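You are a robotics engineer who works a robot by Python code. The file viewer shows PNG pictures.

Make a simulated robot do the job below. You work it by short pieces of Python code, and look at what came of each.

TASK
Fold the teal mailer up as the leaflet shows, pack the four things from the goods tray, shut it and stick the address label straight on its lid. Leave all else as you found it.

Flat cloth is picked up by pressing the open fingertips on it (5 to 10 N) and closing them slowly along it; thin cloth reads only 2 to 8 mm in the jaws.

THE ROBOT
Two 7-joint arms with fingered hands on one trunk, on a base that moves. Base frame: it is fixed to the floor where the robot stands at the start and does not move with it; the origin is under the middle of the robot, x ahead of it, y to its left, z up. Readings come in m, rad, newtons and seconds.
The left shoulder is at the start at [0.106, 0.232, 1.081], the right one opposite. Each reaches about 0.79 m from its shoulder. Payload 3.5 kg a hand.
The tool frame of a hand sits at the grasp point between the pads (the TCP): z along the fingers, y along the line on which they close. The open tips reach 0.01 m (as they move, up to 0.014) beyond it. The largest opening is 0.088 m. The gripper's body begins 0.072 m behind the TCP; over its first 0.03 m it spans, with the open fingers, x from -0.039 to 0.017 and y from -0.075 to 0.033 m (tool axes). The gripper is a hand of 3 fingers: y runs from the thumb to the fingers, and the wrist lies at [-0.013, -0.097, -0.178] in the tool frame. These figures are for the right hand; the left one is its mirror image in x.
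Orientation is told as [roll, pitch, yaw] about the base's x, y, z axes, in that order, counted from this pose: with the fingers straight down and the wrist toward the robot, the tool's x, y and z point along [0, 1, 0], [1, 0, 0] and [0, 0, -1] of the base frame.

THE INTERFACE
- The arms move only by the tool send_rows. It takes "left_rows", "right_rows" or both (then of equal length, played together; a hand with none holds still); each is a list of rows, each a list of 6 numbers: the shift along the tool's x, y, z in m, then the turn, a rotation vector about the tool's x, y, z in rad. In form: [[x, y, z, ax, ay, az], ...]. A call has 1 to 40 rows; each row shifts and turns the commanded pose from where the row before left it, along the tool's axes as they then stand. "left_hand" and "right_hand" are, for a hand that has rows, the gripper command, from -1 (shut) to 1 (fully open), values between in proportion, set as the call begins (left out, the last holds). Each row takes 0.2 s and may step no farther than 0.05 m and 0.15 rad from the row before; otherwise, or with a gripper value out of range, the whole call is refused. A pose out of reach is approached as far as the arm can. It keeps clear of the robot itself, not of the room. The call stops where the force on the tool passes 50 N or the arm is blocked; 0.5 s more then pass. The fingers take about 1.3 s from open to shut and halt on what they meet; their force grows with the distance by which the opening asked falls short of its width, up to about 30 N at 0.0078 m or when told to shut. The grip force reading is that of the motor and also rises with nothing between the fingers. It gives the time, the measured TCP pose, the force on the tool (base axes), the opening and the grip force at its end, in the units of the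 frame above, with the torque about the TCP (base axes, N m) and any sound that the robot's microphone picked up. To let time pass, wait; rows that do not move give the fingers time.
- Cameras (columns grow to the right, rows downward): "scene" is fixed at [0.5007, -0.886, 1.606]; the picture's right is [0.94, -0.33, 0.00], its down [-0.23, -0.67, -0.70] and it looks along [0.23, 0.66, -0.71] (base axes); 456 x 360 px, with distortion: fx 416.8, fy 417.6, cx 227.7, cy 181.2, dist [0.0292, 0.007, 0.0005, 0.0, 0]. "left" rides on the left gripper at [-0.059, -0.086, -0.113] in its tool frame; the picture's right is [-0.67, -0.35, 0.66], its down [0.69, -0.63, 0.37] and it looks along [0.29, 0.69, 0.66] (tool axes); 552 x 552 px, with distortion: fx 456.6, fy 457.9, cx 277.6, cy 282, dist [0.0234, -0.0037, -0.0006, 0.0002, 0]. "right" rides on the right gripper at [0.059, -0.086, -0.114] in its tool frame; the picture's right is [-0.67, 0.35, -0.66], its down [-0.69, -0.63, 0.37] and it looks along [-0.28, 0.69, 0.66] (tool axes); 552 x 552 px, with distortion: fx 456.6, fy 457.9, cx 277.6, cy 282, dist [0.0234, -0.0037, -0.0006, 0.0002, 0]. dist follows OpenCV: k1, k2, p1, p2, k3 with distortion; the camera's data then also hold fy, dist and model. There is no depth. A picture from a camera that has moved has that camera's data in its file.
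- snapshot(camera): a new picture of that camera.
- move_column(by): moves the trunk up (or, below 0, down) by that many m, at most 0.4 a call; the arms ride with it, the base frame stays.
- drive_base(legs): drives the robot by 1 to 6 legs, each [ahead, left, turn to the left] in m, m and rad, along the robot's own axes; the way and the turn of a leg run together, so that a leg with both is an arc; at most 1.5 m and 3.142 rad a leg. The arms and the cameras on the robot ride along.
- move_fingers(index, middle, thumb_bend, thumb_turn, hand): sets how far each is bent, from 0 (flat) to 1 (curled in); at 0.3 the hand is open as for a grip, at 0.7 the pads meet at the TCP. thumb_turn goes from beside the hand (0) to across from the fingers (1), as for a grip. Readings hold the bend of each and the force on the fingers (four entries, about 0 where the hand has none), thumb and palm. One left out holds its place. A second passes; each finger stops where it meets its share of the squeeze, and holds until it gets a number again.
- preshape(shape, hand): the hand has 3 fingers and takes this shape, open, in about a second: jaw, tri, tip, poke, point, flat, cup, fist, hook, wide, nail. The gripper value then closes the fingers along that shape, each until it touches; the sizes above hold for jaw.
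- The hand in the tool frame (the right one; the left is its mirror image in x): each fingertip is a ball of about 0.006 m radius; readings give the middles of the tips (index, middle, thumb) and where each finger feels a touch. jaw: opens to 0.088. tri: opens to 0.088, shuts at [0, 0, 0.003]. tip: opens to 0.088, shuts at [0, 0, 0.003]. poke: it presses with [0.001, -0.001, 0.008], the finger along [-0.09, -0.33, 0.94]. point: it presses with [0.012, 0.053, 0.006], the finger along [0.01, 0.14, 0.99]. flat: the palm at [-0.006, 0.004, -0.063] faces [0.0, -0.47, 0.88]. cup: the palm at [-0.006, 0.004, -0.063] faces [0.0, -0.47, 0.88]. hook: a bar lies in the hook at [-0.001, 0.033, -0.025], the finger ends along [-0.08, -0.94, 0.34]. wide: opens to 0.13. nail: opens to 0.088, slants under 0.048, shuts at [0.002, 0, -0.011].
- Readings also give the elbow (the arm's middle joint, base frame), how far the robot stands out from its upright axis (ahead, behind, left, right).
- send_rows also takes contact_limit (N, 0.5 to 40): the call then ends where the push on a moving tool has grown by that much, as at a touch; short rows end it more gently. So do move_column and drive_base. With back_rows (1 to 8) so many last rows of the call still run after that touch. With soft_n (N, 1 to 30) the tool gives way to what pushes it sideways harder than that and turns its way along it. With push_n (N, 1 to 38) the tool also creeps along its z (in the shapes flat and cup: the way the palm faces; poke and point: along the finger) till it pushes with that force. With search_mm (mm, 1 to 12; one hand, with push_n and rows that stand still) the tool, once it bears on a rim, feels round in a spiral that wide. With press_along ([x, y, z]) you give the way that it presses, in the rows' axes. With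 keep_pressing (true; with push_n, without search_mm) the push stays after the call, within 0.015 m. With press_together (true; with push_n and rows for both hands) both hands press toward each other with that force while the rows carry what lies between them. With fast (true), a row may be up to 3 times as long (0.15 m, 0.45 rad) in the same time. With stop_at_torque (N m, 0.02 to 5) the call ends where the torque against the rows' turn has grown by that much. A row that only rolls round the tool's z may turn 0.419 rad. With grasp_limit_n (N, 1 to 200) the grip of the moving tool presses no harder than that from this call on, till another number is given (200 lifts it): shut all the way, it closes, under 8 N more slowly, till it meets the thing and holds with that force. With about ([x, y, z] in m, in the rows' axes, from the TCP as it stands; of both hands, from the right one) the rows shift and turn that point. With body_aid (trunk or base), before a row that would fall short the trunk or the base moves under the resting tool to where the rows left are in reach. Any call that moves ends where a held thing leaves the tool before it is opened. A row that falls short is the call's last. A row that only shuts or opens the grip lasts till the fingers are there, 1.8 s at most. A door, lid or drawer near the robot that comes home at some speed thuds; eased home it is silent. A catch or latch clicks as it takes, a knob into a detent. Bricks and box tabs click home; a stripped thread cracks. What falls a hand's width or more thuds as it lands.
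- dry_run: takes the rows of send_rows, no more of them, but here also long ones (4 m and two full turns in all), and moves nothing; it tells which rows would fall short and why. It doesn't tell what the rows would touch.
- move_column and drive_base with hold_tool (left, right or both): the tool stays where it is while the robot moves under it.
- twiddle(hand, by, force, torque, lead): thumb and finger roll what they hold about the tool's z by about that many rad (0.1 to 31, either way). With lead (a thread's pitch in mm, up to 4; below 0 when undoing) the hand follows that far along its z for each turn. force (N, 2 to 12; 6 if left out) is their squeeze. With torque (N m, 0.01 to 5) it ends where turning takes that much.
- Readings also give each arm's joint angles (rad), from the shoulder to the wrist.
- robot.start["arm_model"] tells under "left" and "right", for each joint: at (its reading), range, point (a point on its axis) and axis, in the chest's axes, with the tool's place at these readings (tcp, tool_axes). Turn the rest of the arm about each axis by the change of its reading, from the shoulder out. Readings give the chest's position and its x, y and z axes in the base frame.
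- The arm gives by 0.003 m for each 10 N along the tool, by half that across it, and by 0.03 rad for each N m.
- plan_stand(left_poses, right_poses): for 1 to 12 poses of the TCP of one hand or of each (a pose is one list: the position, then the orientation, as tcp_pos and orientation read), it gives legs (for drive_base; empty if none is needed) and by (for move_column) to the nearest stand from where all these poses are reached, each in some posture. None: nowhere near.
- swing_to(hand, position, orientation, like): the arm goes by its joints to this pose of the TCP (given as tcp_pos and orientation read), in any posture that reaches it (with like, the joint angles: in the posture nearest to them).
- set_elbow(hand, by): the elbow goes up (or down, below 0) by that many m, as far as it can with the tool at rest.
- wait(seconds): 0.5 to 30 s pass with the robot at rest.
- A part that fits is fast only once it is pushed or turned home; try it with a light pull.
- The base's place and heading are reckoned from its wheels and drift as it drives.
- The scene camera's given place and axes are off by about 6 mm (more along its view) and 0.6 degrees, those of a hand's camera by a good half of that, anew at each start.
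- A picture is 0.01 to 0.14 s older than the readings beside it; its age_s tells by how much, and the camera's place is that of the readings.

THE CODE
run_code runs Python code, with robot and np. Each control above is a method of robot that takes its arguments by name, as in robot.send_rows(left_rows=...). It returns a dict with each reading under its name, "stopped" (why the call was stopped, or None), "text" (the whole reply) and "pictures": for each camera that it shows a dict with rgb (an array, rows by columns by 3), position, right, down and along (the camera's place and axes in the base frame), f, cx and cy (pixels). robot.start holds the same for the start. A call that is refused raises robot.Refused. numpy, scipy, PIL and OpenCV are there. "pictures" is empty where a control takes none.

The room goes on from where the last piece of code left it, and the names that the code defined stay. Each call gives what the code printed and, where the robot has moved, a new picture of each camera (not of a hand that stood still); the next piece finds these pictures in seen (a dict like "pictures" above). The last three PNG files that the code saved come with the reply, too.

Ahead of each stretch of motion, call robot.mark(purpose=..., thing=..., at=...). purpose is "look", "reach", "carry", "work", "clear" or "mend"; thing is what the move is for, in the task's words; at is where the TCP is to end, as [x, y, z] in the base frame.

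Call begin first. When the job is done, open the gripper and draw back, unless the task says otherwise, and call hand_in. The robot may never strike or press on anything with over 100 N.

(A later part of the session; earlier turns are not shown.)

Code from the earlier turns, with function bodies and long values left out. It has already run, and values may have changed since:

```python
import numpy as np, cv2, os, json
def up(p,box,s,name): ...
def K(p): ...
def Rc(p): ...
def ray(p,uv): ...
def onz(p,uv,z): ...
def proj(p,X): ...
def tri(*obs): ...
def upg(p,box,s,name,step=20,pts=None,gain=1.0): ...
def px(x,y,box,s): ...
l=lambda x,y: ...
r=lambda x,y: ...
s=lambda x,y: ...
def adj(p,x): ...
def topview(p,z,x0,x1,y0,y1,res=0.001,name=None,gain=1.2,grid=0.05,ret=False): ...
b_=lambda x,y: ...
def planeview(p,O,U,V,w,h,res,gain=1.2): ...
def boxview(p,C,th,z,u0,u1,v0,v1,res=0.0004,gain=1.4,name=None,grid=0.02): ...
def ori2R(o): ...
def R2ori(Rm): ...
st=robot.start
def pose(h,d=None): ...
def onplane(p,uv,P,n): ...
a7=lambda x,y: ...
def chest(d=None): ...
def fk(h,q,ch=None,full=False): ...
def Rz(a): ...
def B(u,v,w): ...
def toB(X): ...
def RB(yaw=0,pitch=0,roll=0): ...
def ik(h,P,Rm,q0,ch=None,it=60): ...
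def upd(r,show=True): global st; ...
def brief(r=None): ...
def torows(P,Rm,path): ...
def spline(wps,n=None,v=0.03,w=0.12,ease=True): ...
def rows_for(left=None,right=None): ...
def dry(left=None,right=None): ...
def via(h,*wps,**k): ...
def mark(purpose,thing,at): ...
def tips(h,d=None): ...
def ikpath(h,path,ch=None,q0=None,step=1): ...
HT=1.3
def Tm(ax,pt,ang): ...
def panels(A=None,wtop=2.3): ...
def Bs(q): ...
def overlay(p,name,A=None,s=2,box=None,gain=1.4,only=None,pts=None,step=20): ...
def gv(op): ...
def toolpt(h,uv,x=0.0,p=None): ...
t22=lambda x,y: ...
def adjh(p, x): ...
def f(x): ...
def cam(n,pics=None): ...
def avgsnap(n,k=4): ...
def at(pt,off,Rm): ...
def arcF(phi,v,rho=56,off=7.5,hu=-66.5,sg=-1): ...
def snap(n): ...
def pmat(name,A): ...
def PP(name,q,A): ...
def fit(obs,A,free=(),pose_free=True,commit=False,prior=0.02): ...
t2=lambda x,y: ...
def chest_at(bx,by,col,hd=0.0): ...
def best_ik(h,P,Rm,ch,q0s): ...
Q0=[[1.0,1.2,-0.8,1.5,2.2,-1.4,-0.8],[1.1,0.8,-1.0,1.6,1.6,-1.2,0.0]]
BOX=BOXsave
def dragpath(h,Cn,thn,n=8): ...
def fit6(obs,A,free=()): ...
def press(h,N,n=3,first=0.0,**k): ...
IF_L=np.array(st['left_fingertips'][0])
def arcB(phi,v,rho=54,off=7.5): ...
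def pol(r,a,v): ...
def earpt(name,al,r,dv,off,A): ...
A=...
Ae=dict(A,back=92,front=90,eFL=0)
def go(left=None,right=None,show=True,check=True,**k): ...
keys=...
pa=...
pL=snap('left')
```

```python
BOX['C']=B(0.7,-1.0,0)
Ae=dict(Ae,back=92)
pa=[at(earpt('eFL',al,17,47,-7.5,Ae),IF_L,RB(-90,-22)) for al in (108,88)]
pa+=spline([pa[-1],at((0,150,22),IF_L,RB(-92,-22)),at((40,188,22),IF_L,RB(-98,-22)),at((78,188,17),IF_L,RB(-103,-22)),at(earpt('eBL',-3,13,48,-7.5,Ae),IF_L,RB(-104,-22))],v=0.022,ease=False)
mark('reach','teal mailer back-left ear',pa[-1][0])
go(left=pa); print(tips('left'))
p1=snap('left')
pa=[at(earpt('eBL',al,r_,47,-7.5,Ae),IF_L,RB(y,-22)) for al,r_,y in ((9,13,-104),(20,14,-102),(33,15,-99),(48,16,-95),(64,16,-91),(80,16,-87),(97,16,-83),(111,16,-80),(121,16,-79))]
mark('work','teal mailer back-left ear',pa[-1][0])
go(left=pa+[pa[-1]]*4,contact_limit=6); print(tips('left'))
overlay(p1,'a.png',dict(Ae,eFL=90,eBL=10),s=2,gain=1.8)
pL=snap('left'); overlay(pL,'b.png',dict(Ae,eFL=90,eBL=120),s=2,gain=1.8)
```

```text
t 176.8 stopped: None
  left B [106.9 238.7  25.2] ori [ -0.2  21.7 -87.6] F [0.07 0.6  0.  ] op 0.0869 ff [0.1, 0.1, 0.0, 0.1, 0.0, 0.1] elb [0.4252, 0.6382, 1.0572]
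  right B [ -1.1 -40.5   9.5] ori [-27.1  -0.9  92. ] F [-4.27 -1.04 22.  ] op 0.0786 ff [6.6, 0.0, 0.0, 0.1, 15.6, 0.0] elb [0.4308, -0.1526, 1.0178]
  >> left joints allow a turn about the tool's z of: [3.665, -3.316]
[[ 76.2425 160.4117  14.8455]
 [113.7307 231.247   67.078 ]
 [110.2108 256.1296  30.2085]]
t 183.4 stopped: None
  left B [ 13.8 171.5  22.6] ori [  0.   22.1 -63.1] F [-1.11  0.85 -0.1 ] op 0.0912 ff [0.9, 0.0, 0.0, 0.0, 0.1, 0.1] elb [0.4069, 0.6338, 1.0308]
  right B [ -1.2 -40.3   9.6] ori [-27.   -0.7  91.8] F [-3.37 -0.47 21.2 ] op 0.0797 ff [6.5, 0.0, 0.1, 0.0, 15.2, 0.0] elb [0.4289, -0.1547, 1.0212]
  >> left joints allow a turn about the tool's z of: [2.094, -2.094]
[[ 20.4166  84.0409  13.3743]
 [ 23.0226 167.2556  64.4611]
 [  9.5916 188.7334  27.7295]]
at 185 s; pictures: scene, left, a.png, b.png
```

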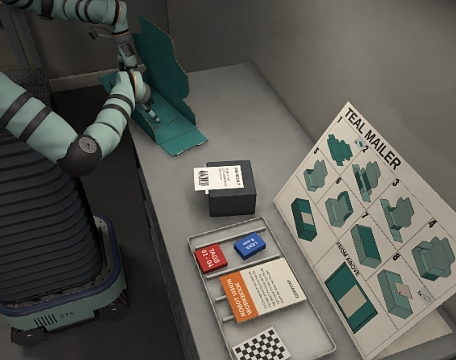

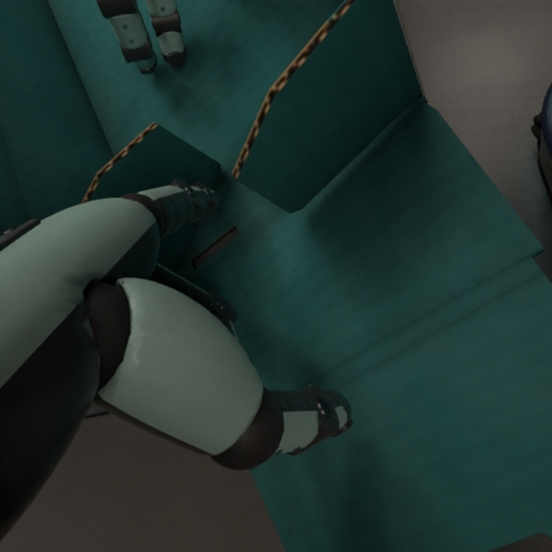

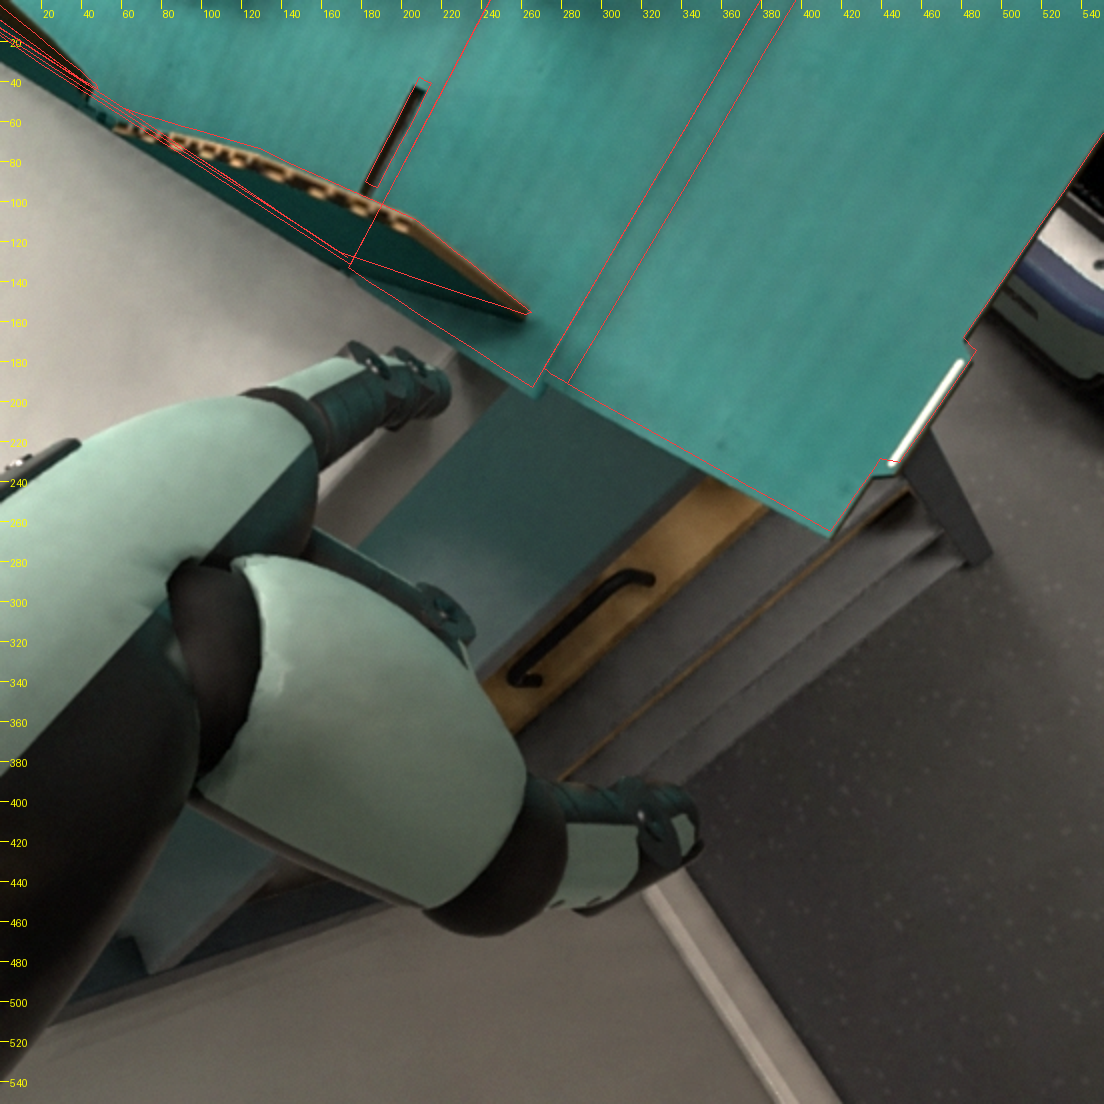

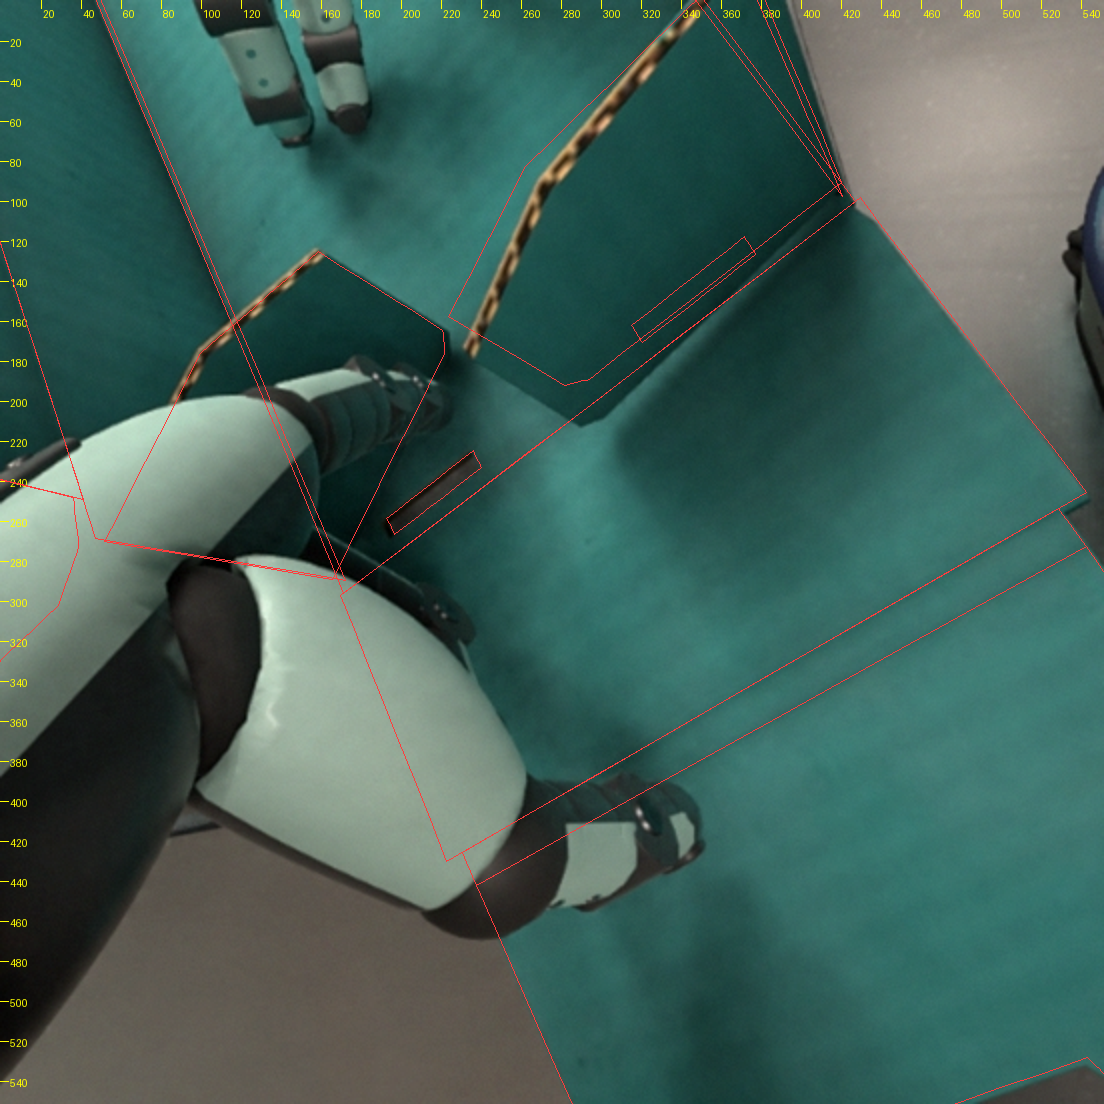

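```python
pa=[at(earpt('eBL',al,17,47,-7.5,Ae),IF_L,RB(-80,-22)) for al in (106,86)]
pa+=spline([pa[-1],at((15,138,40),IF_L,RB(-76,-18)),at((18,146,95),IF_L,RB(-68,-8)),at((25,142,132),IF_L,RB(-62,0))],v=0.025,ease=False)
mark('reach','teal mailer lid',pa[-1][0])
go(left=pa); print(tips('left'))
A=dict(Ae,eFL=85,eBL=88,back=91,lid=2.6)
pL=snap('left'); overlay(pL,'a.png',A,s=2,gain=1.8)
pS=avgsnap('scene',3); overlay(pS,'b.png',A,box=(80,0,260,180),s=6,gain=1.6)
pR=snap('right'); overlay(pR,'c.png',A,s=2,gain=1.8)
```

```text
t 186.8 stopped: None
  left B [ -2.1 221.8 109.9] ori [  0.2  -0.1 -45.1] F [0.59 0.24 0.5 ] op 0.0867 ff [0.0, 0.0, 0.1, 0.0, 0.0, 0.0] elb [0.3061, 0.7022, 1.052]
  right B [ -1.1 -40.5   9.4] ori [-27.   -0.8  91.8] F [-3.58 -1.55 22.8 ] op 0.0786 ff [6.8, 0.0, 0.1, 0.0, 14.5, 0.0] elb [0.4324, -0.156, 1.0196]
  >> left joints allow a turn about the tool's z of: [4.712, -1.222]
[[ 27.2518 147.1324 129.4501]
 [  0.1503 234.749  150.9144]
 [-11.7076 237.3596 107.9787]]
at 189 s; pictures: scene, left, a.png, b.png, c.png
```

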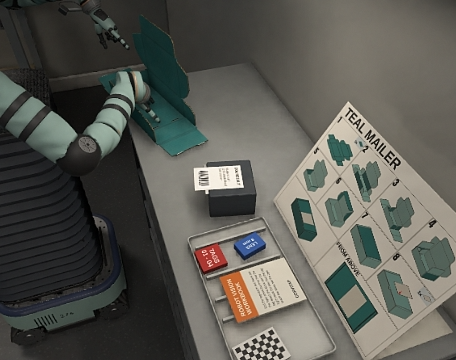

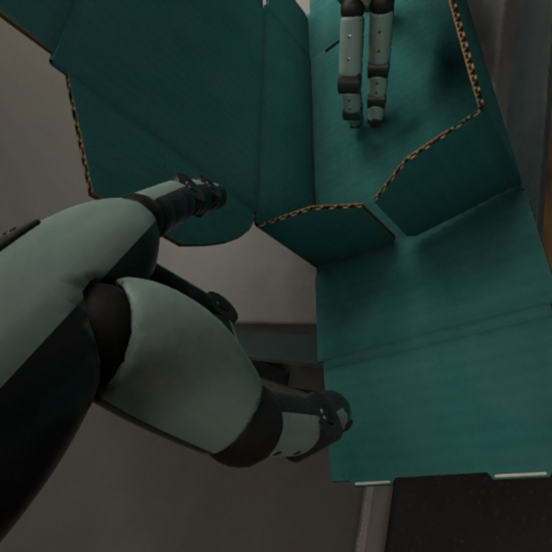

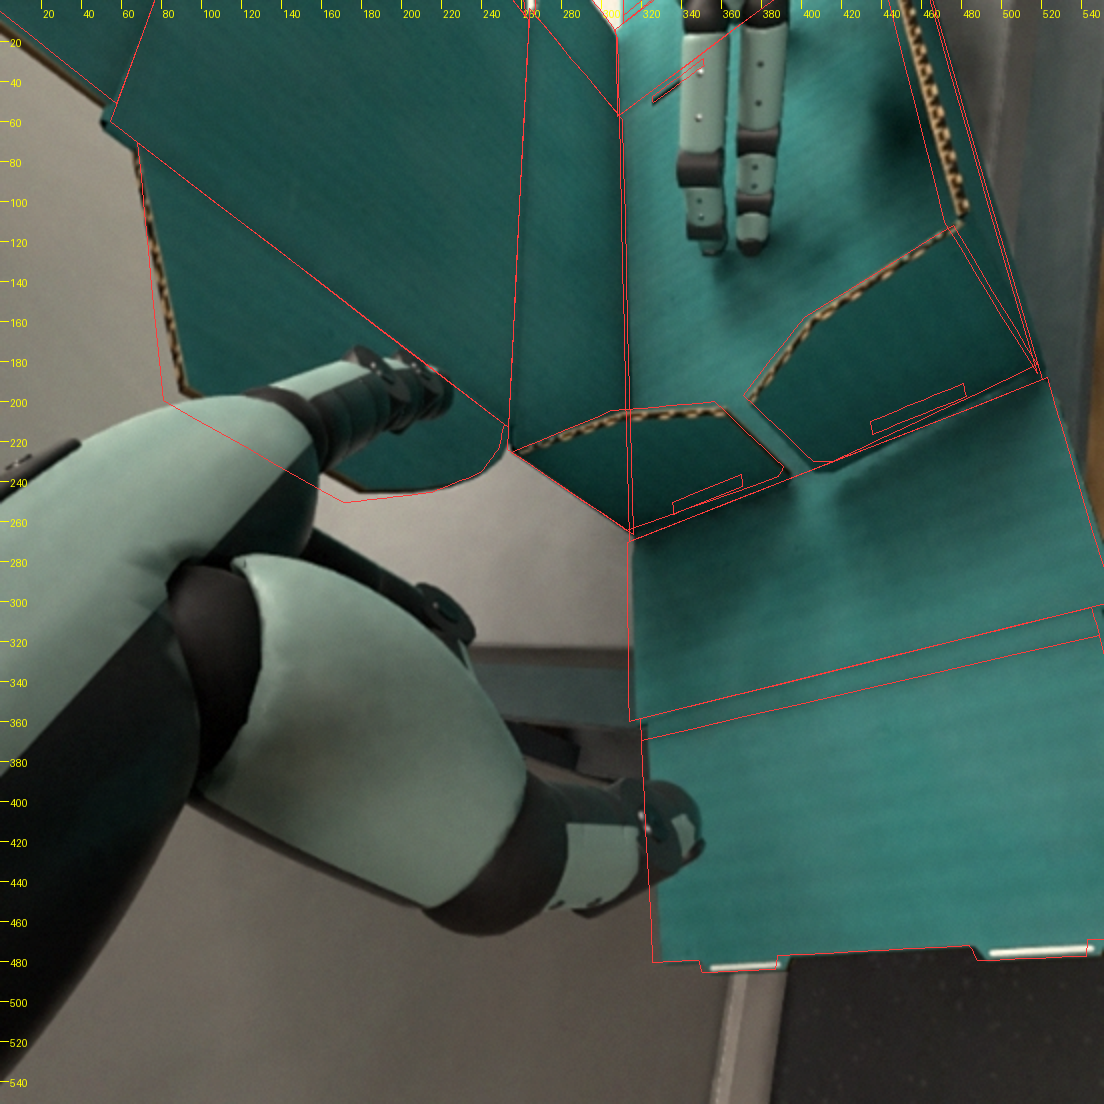

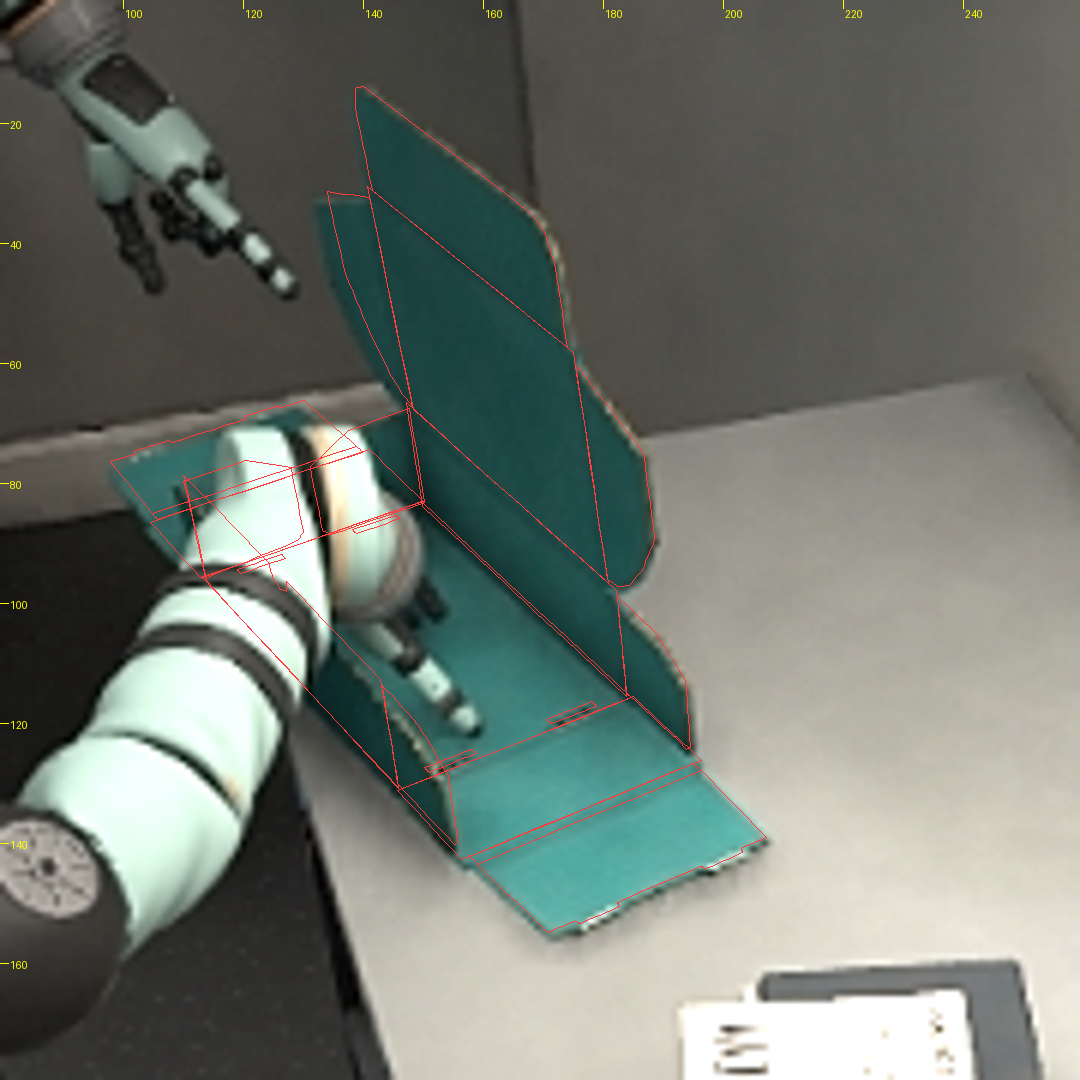

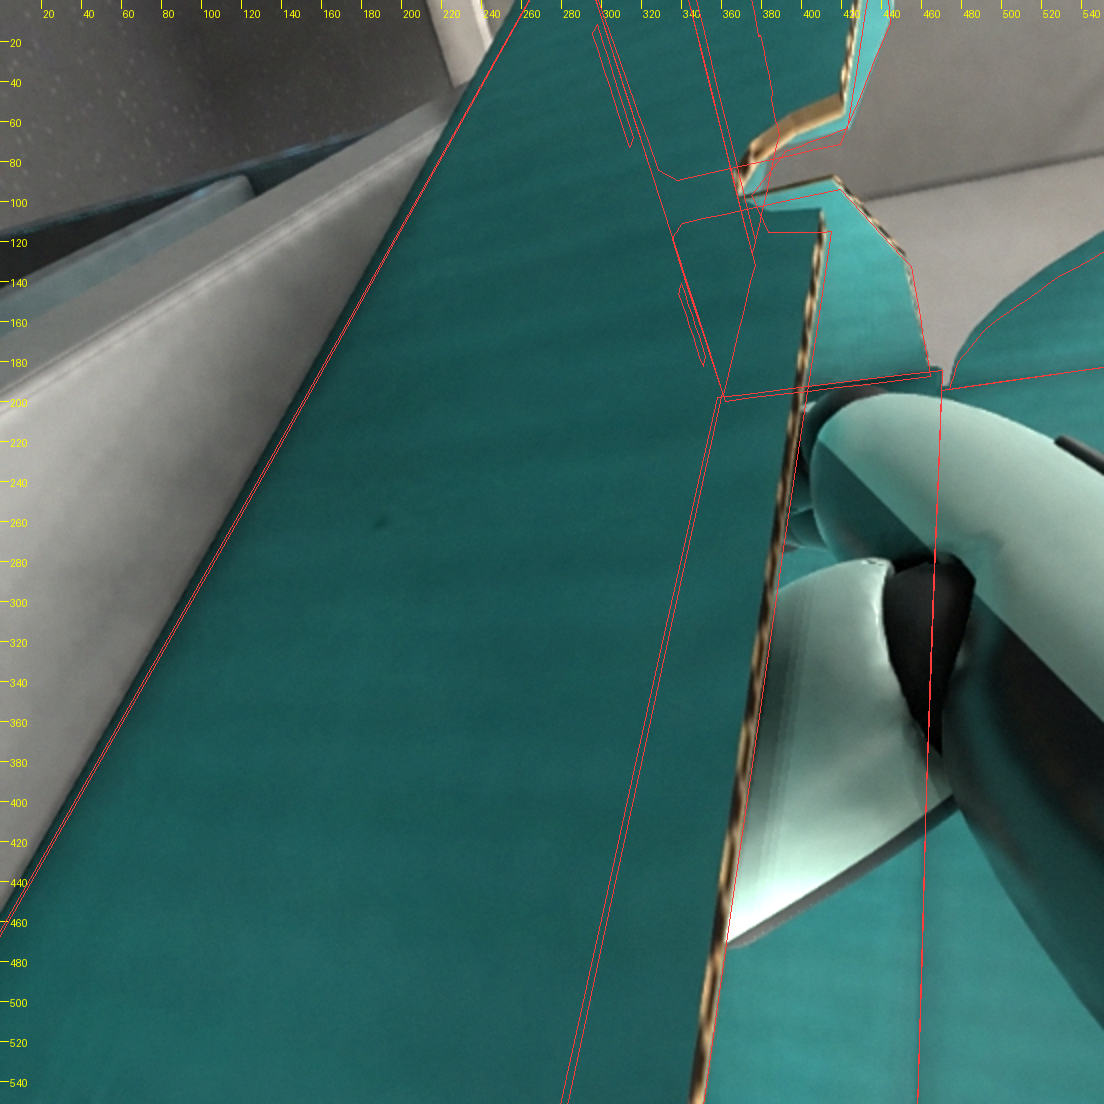

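```python
Rp=RB(-62,0)
pa=via('left',at((50,148,129),IF_L,Rp),at((84,148,127),IF_L,Rp),v=0.012)
mark('work','teal mailer lid',pa[-1][0])
go(left=pa+[pa[-1]]*14); print(tips('left'))
pa=via('left',at((45,149,129),IF_L,Rp),at((25,165,126),IF_L,RB(-66,3)),v=0.016)
mark('clear','teal mailer lid',pa[-1][0])
go(left=pa+[pa[-1]]*2)
pL=snap('left'); overlay(pL,'a.png',A,s=2,gain=1.8)
pS=avgsnap('scene',3); overlay(pS,'b.png',A,box=(80,0,260,180),s=6,gain=1.6)
```

```text
t 194.0 stopped: None
  left B [ 53.2 225.7 105.6] ori [  0.1  -0.1 -45.9] F [ 0.42 -0.33 -0.1 ] op 0.0867 ff [0.2, 0.0, 0.0, 0.1, 0.0, 0.2] elb [0.3344, 0.6932, 1.0515]
  right B [ -1.8 -41.2   8.9] ori [-27.  -1.  92.] F [-2.1  -0.42 21.4 ] op 0.0797 ff [7.4, 0.1, 0.0, 0.0, 14.3, 0.0] elb [0.4293, -0.1543, 1.0159]
  >> left joints allow a turn about the tool's z of: [4.538, -1.396]
[[ 81.6082 148.9733 126.2601]
 [ 55.6327 238.7127 146.6062]
 [ 43.7744 241.4691 103.6797]]
t 195.8 stopped: None
  left B [ -0.1 242.2  98.9] ori [  0.   -2.8 -49.3] F [-0.17  1.2  -0.6 ] op 0.0871 ff [0.0, 0.1, 0.0, 0.0, 0.0, 0.1] elb [0.2767, 0.7056, 1.0462]
  right B [ -1.9 -41.2   8.9] ori [-27.   -0.9  92. ] F [-2.12 -0.11 21.4 ] op 0.08 ff [6.9, 0.1, 0.0, 0.0, 14.8, 0.1] elb [0.4339, -0.1532, 1.0204]
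  >> left joints allow a turn about the tool's z of: [4.538, -1.92]
at 198 s; pictures: scene, left, a.png, b.png
```

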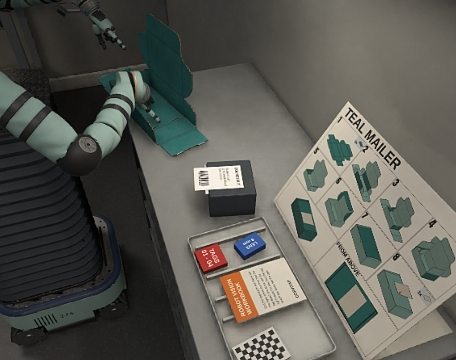

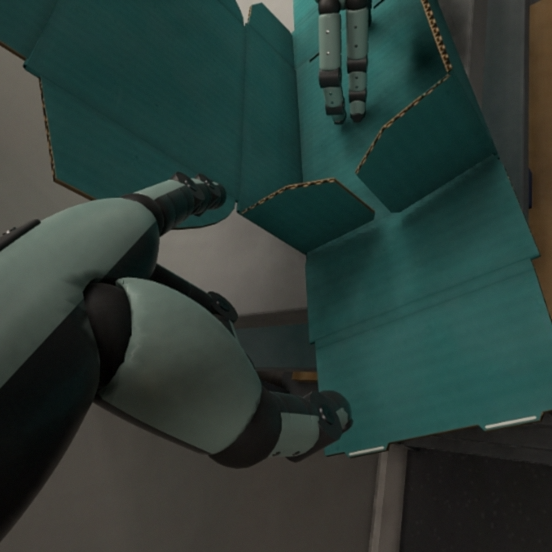

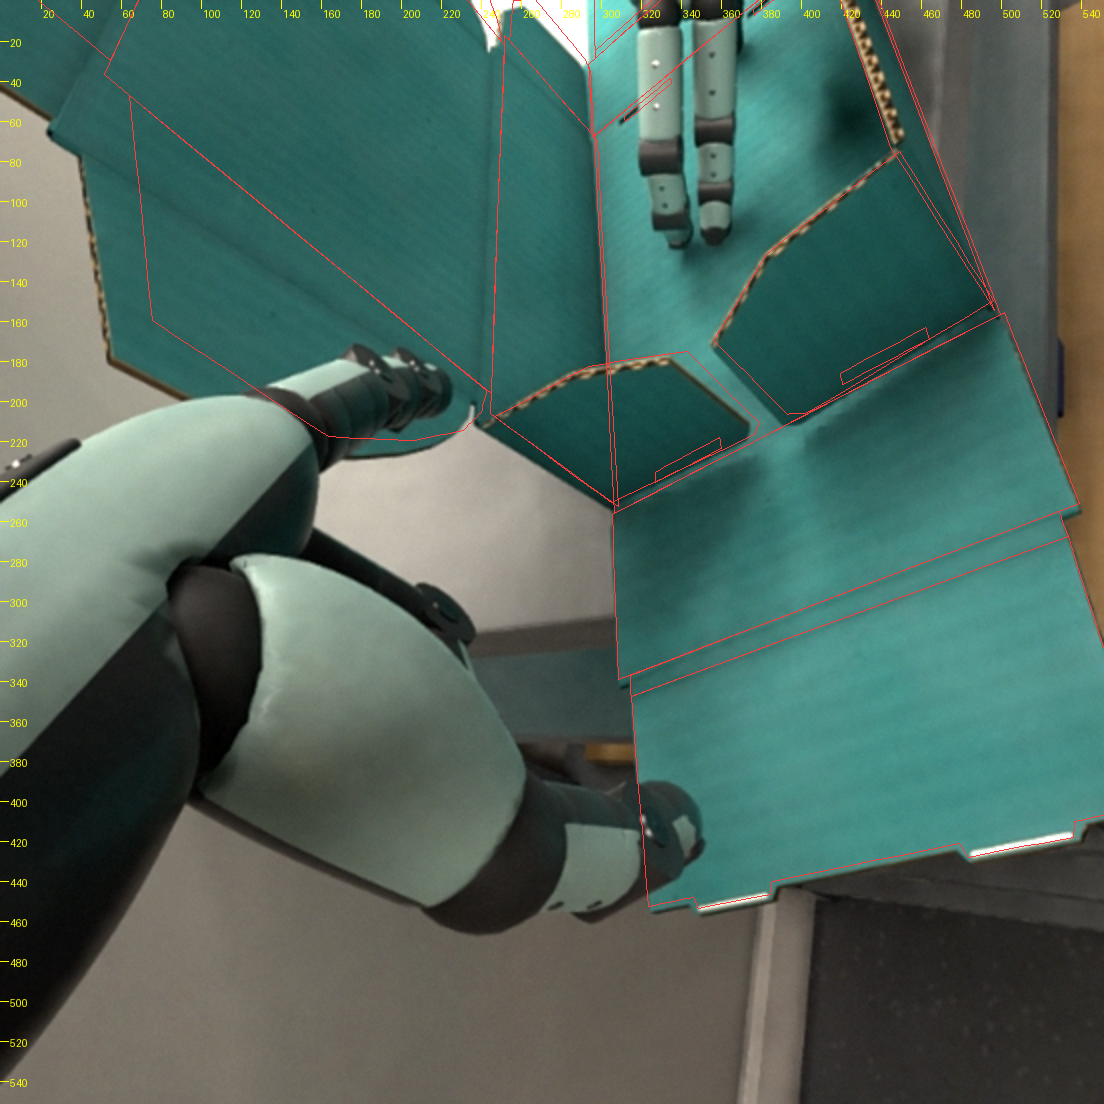

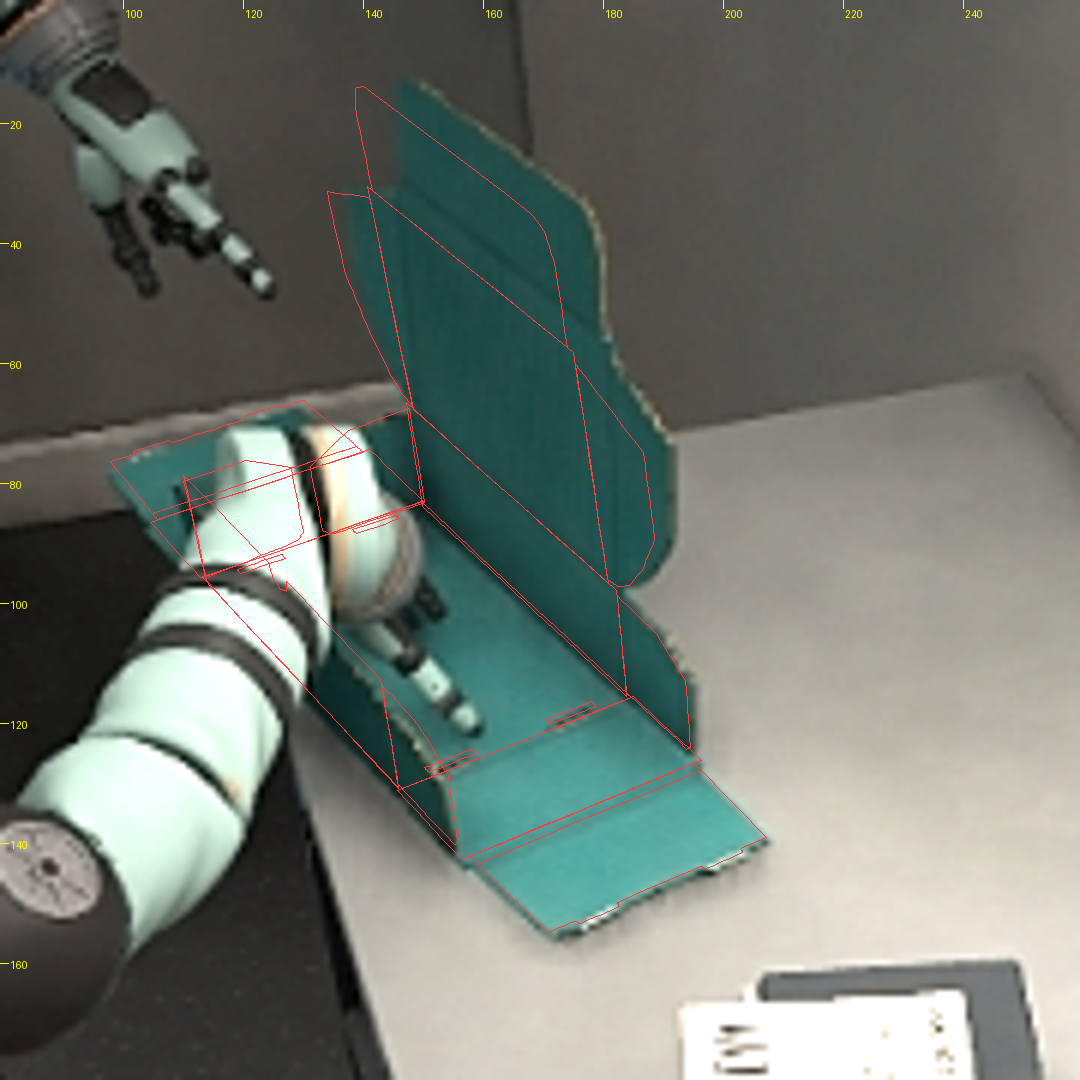

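```python
ob=[(pL,'iL',(60.5,246),t2(650,910)),(pL,'sL',(-67.5,177),t2(1081,511)),(pL,'sL',(67.5,177),t2(621,686)),(pL,'base',(48,-106.2),t2(619,122)),
(pL,'eBL',(113,171,1),t2(672,362)),(pL,'eBL',(73,171,0),t2(749,424)),(pL,'back',(131,109.5,1),t2(477,426)),(pL,'eFL',(-113,171,1),t2(713,347)),(pL,'eFL',(-126.5,146,1),t2(767,255)),(pL,'front',(-131,109.5,1),t2(900,138)),
(pL,'lid',(258,101.5,1),t2(50,132)),(pL,'dL',(252,101.5,1),t2(81,156)),(pL,'dL',(233,157,1),t2(109,361))]
A=fit(ob,dict(A,back=87,dL=5),['front','back','lid','dL','eBL','eFL'],commit=True)
for q in[(187,157),(160,140),(142,124),(133,102)]: print(PP('dL',q+(2.8,),A))
print(PP('eBL',(126.5,146,1),A),PP('eFL',(-126.5,146,1),A))
```

```text
shift [1.32 1.3  0.4 ] {'front': np.float64(88.3), 'back': np.float64(87.6), 'lid': np.float64(-0.9), 'dL': np.float64(1.9), 'eBL': np.float64(87.6), 'eFL': np.float64(83.6)} res [-0.3  0.7 -1.4 -2.7 -1.5 -0.9  1.   0.9 -1.2 -2.   0.9  2.1 -0.1 -0.4  0.6 -1.   1.3  0.9  0.6  2.2  4.6  3.8  2.4  0.3  1.7  1.3]
[ 69.0776 156.9186 121.844 ]
[ 68.0876 139.9282  94.8562]
[ 67.5836 123.9372  76.8552]
[ 67.7996 101.9495  67.8277]
[ 32.5863 111.3363  62.7722] [-32.0281 113.8667  62.3324]
at 198 s; pictures: none, as the robot has not moved
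```

```python
pa=via('left',at((5,230,100),IF_L,RB(-80,12)),at((-3,275,55),IF_L,RB(-88,22)),v=0.03)
mark('reach','teal mailer left side wall',pa[-1][0])
go(left=pa)
upd(robot.preshape(shape='wide',hand='left')); print(st['left_fingertips'],st['left_bend'])
upd(robot.wait(seconds=0.6),False); print(st['left_fingertips'],st['left_bend'],st['left_opening'])
```

```text
t 199.8 stopped: None
  left B [  5.8 338.8   2.3] ori [ -0.2 -22.5 -71.3] F [-0.1   0.34  0.1 ] op 0.0871 ff [0.1, 0.0, 0.0, 0.1, 0.0, 0.1] elb [0.2269, 0.6759, 1.01]
  right B [ -3.7 -41.8   8.9] ori [-27.  -1.  92.] F [-2.19  0.35 21.7 ] op 0.08 ff [7.5, 0.0, 0.0, 0.0, 14.1, 0.1] elb [0.4339, -0.1532, 1.0204]
  >> left joints allow a turn about the tool's z of: [3.142, -2.967]
t 200.8 stopped: None
  left B [  5.7 338.9   2.6] ori [  0.1 -22.2 -71.3] F [ 0.33 -0.31  0.6 ] op 0.1074 ff [0.1, 0.1, 0.0, 0.0, 0.1, 0.1] elb [0.2269, 0.6759, 1.01]
  right B [ -3.8 -41.8   8.9] ori [-27.  -1.  92.] F [-2.51  0.34 22.4 ] op 0.08 ff [7.4, 0.0, 0.0, 0.0, 14.2, 0.0] elb [0.4339, -0.1532, 1.0204]
[[-0.005, 0.0713, -0.0116], [0.0089, 0.0652, -0.0083], [-0.0006, -0.0692, -0.0112]] [0.12, 0.19, 0.0, 0.86]
[[-0.005, 0.0713, -0.0116], [0.0089, 0.0717, -0.0112], [-0.0006, -0.0712, -0.0132]] [0.13, 0.15, 0.0, 1.0] 0.1294
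at 202 s; pictures: scene, left
```

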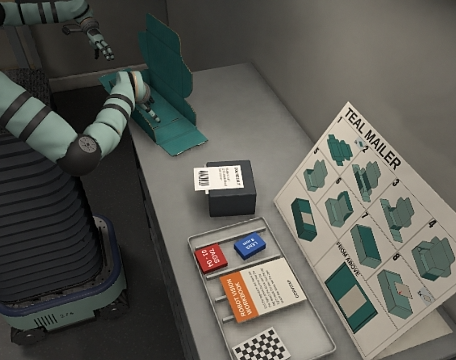

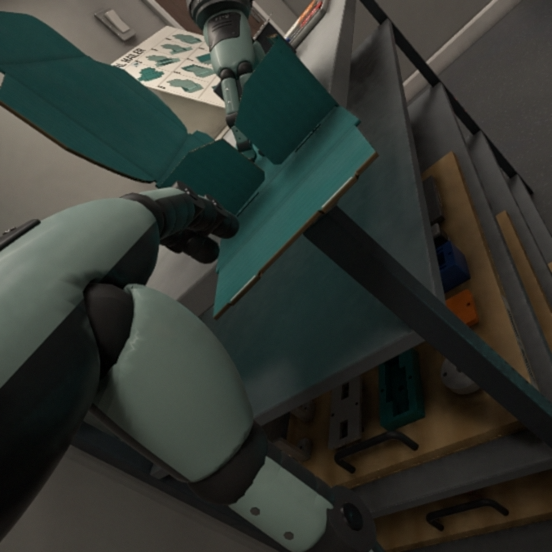

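```python
def sidept(be,ga,rho,sg=1,u=0,off=7.5):
    g1=min(ga*0.62,90) if ga<150 else 90+0*ga
    n='L' if sg>0 else 'R'
    return tuple(PP('i'+n,(u,sg*(184+rho),HT-off),{'s'+n:be,'r1'+n:g1,'r2'+n:ga-g1}))
FW=np.array([0.002,0.0715,-0.0114])
pa=via('left',at((0,270,15),FW,RB(-90,32)),at((0,266,-18),FW,RB(-90,38)),at((0,232,-20),FW,RB(-90,38)),v=0.022)
mark('reach','teal mailer left side wall',pa[-1][0])
go(left=pa); print(tips('left'))
pa=[at(sidept(b,g,46),FW,RB(-90,p)) for b,g,p in((-2,0,38),(7,1,38),(18,2,38),(30,3,37),(42,5,36),(54,7,35),(64,8,33))]
mark('work','teal mailer left side wall',pa[-1][0])
go(left=pa); print(tips('left'))
p1=snap('left')
pa=[at(sidept(b,g,46),FW,RB(-90,p)) for b,g,p in((72,9,32),(80,11,31),(87,14,30),(90,22,30))]
go(left=pa,contact_limit=6); print(tips('left'))
overlay(p1,'a.png',dict(A,sL=64,r1L=5,r2L=3),s=2,gain=1.8)
pL=snap('left'); overlay(pL,'b.png',dict(A,sL=90,r1L=13,r2L=8,eBL=90,eFL=90),s=2,gain=1.8)
```

```text
t 203.7 stopped: None
  left B [ -2.6 283.6 -72.1] ori [ -0.3 -38.2 -73.2] F [-0.41  0.02 -0.3 ] op 0.1294 ff [0.0, 0.2, 0.0, 0.0, 0.1, 0.0] elb [0.2585, 0.6201, 0.9596]
  right B [ -3.7 -41.8   8.9] ori [-27.  -1.  92.] F [-1.88 -0.69 21.3 ] op 0.08 ff [7.4, 0.0, 0.0, 0.0, 14.4, 0.0] elb [0.4339, -0.1532, 1.0204]
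  >> left joints allow a turn about the tool's z of: [2.793, -1.222]
[[  -7.5315  234.721   -18.9031]
 [   6.3658  234.1066  -19.0361]
 [  -3.1122  347.7405 -105.7088]]
t 205.7 stopped: None
  left B [ -4.5 218.7  57. ] ori [ -0.1 -33.1 -72.9] F [-0.11  0.66 -0.6 ] op 0.1294 ff [0.2, 0.8, 0.1, 0.0, 0.1, 0.0] elb [0.2448, 0.6505, 0.9861]
  right B [ -3.7 -41.8   8.8] ori [-27.  -1.  92.] F [-1.05 -0.73 21.  ] op 0.08 ff [7.2, 0.1, 0.0, 0.0, 14.4, 0.0] elb [0.4339, -0.1532, 1.0204]
  >> left joints allow a turn about the tool's z of: [3.491, -2.443]
[[ -9.0018 167.1706 105.6378]
 [  4.711  164.8041 105.5465]
 [ -5.5011 285.5307  29.1561]]
t 209.2 stopped: None
  left B [ -1.5 155.6  75.5] ori [  0.3 -30.  -73.6] F [-0.38  1.16 -0.4 ] op 0.1296 ff [0.0, 1.6, 0.1, 0.0, 0.1, 0.1] elb [0.2859, 0.6373, 0.9761]
  right B [ -3.6 -41.9   8.9] ori [-27.  -1.  92.] F [-2.32  0.28 21.9 ] op 0.08 ff [7.2, 0.0, 0.1, 0.0, 14.3, 0.0] elb [0.4339, -0.1532, 1.0204]
  >> left joints allow a turn about the tool's z of: [3.665, -2.094]
[[ -6.7419 101.6111 121.2627]
 [  6.9476  99.1162 121.1106]
 [ -1.6783 223.8837  51.3014]]
at 211 s; pictures: scene, left, a.png, b.png
```

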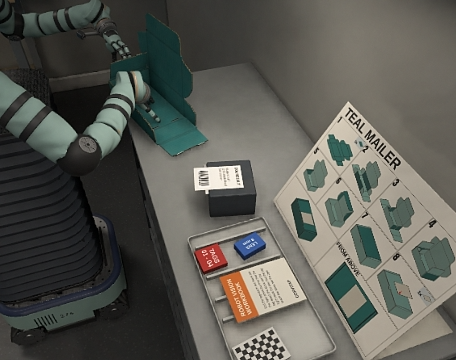

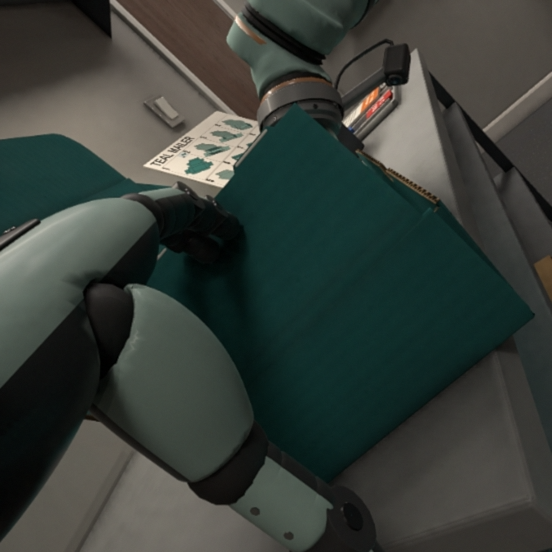

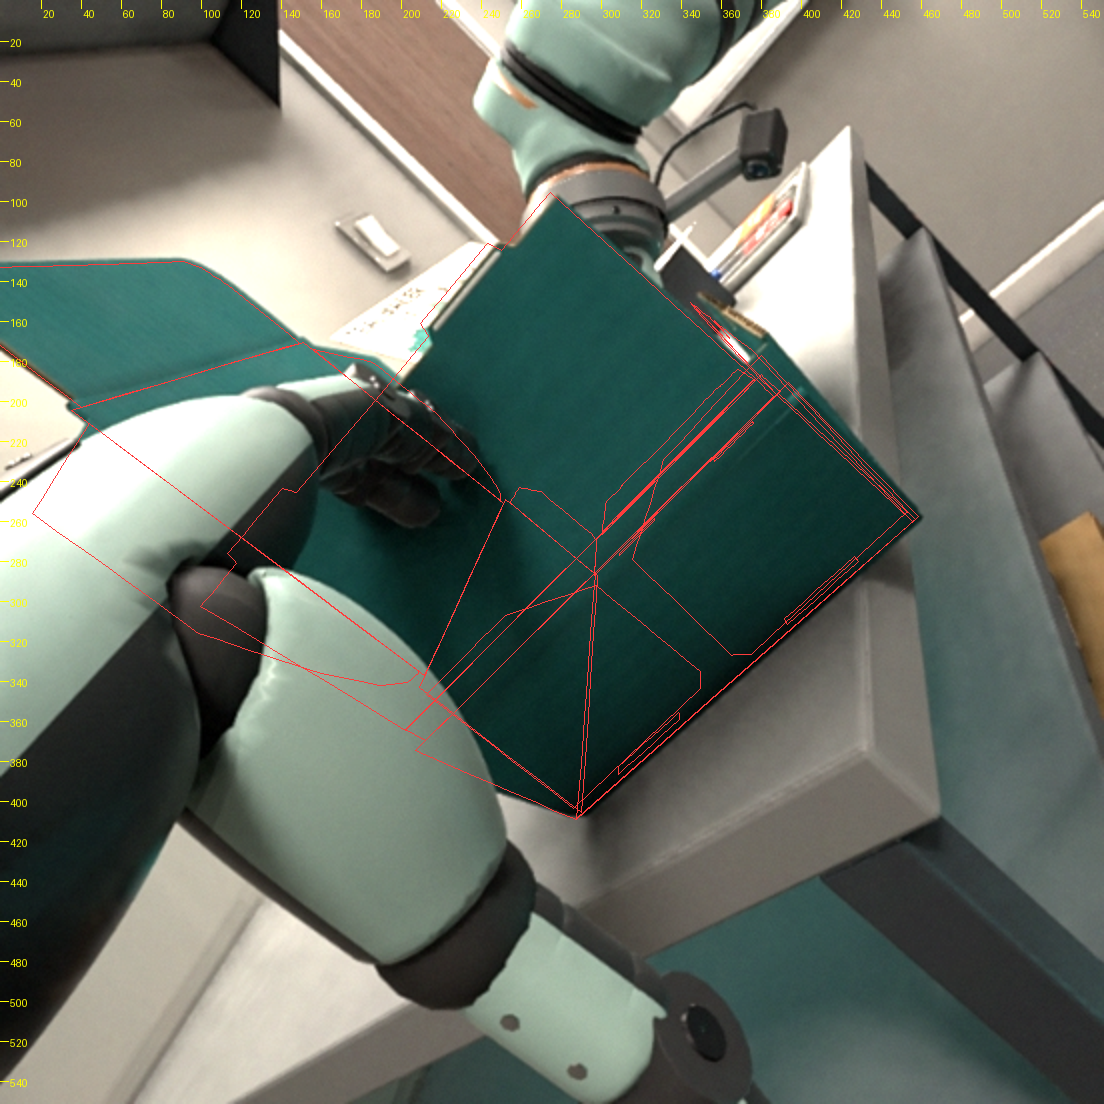

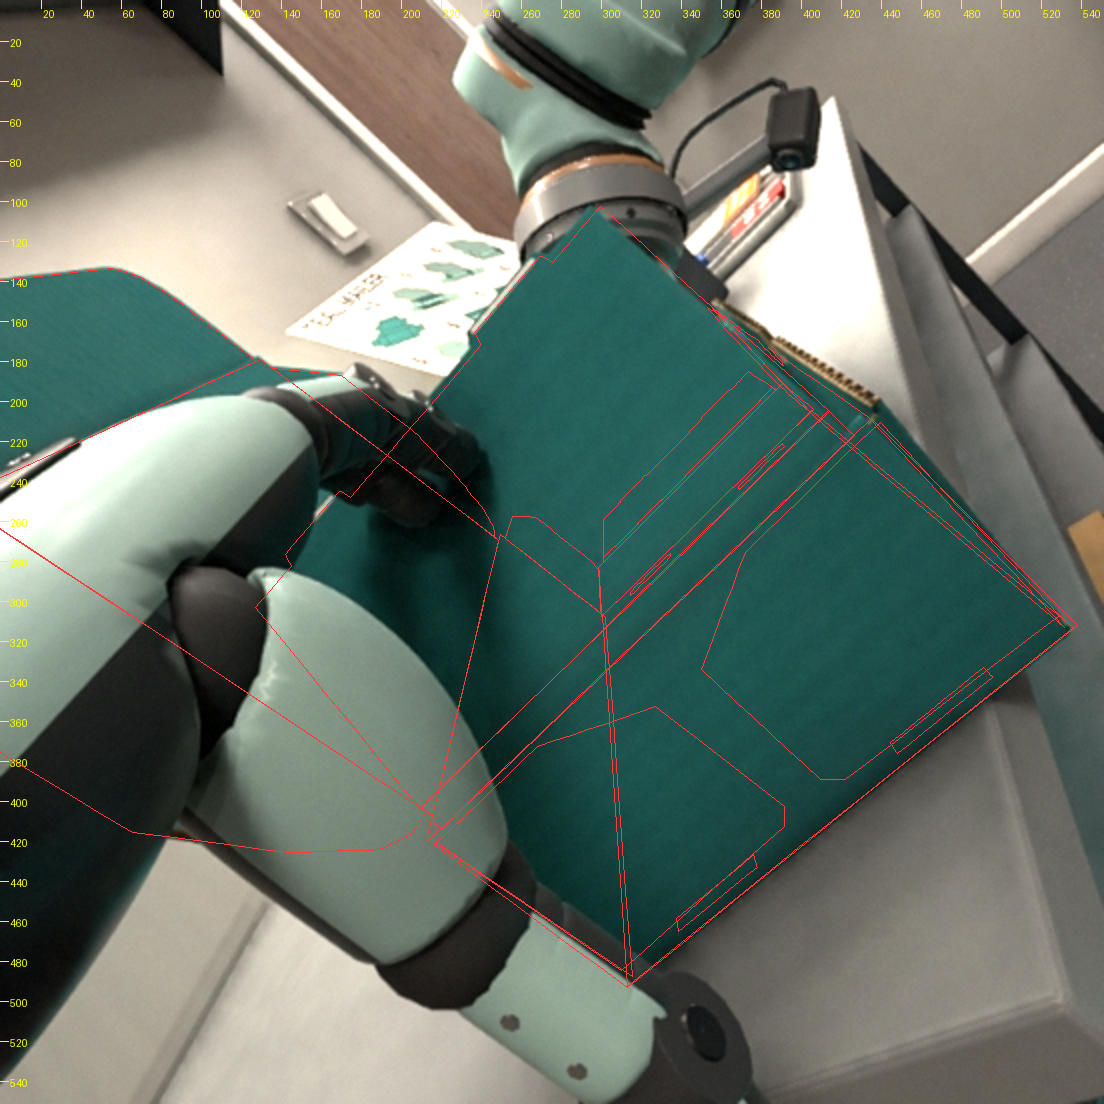

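```python
def gw(op): return float(np.clip(op/0.13*2-1,-1,1))
def fwide(op): return np.array([0.002,op/2+0.0065,np.interp(op,[0,0.07,0.088,0.11,0.13],[0.003,0.003,0.002,-0.003,-0.0114])])
ops=[0.12,0.107,0.094,0.081,0.069,0.058,0.058]
gs=[28,36,45,54,63,72,78]
pa=[at(sidept(90,g,rho),fwide(op),RB(-90,p)) for g,op,rho,p in zip(gs,ops,[45,44,43,43,43,43,44],[31,32,33,34,35,36,36])]
print([np.round(toB(p+T@(fwide(op)*[0,-1,1]))) for (p,T),op in zip(pa,ops)])
mark('work','teal mailer left side wall',pa[-1][0])
go(left=pa,left_hand=gw(0.058),grasp_limit_n=25); print(tips('left'),st['left_fingertips'])
pL=snap('left'); overlay(pL,'b.png',dict(A,sL=90,r1L=48,r2L=30,eBL=90,eFL=90),s=2,gain=1.8)
pR=snap('right'); overlay(pR,'c.png',dict(A,sL=90,r1L=48,r2L=30,eBL=90,eFL=90),s=2,gain=1.8)
```

```text
[array([ -2., 210.,  47.]), array([ -2., 192.,  49.]), array([ -2., 174.,  49.]), array([ -2., 156.,  50.]), array([ -2., 140.,  50.]), array([ -2., 126.,  49.]), array([ -2., 123.,  45.])]
t 212.7 stopped: None
  left B [-1.4 97.8 68.5] ori [ -0.1 -35.9 -73.2] F [0.75 0.4  2.4 ] op 0.0541 ff [0.5, 1.7, 0.0, 0.0, 0.1, 0.0] elb [0.3006, 0.5952, 0.9549]
  right B [ -3.7 -41.8   8.8] ori [-27.  -1.  92.] F [-2.34  1.23 22.1 ] op 0.08 ff [6.8, 0.0, 0.0, 0.0, 15.0, 0.1] elb [0.4339, -0.1532, 1.0204]
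  >> left joints allow a turn about the tool's z of: [3.491, -1.571]
[[ -6.2828  69.9284  84.858 ]
 [  7.3176  68.7535  86.3068]
 [ -1.3779 122.0236  47.6801]] [[-0.0049, 0.0322, 0.0031], [0.0087, 0.034, 0.0026], [0.0, -0.0318, 0.0027]]
at 214 s; pictures: scene, left, b.png, c.png
```

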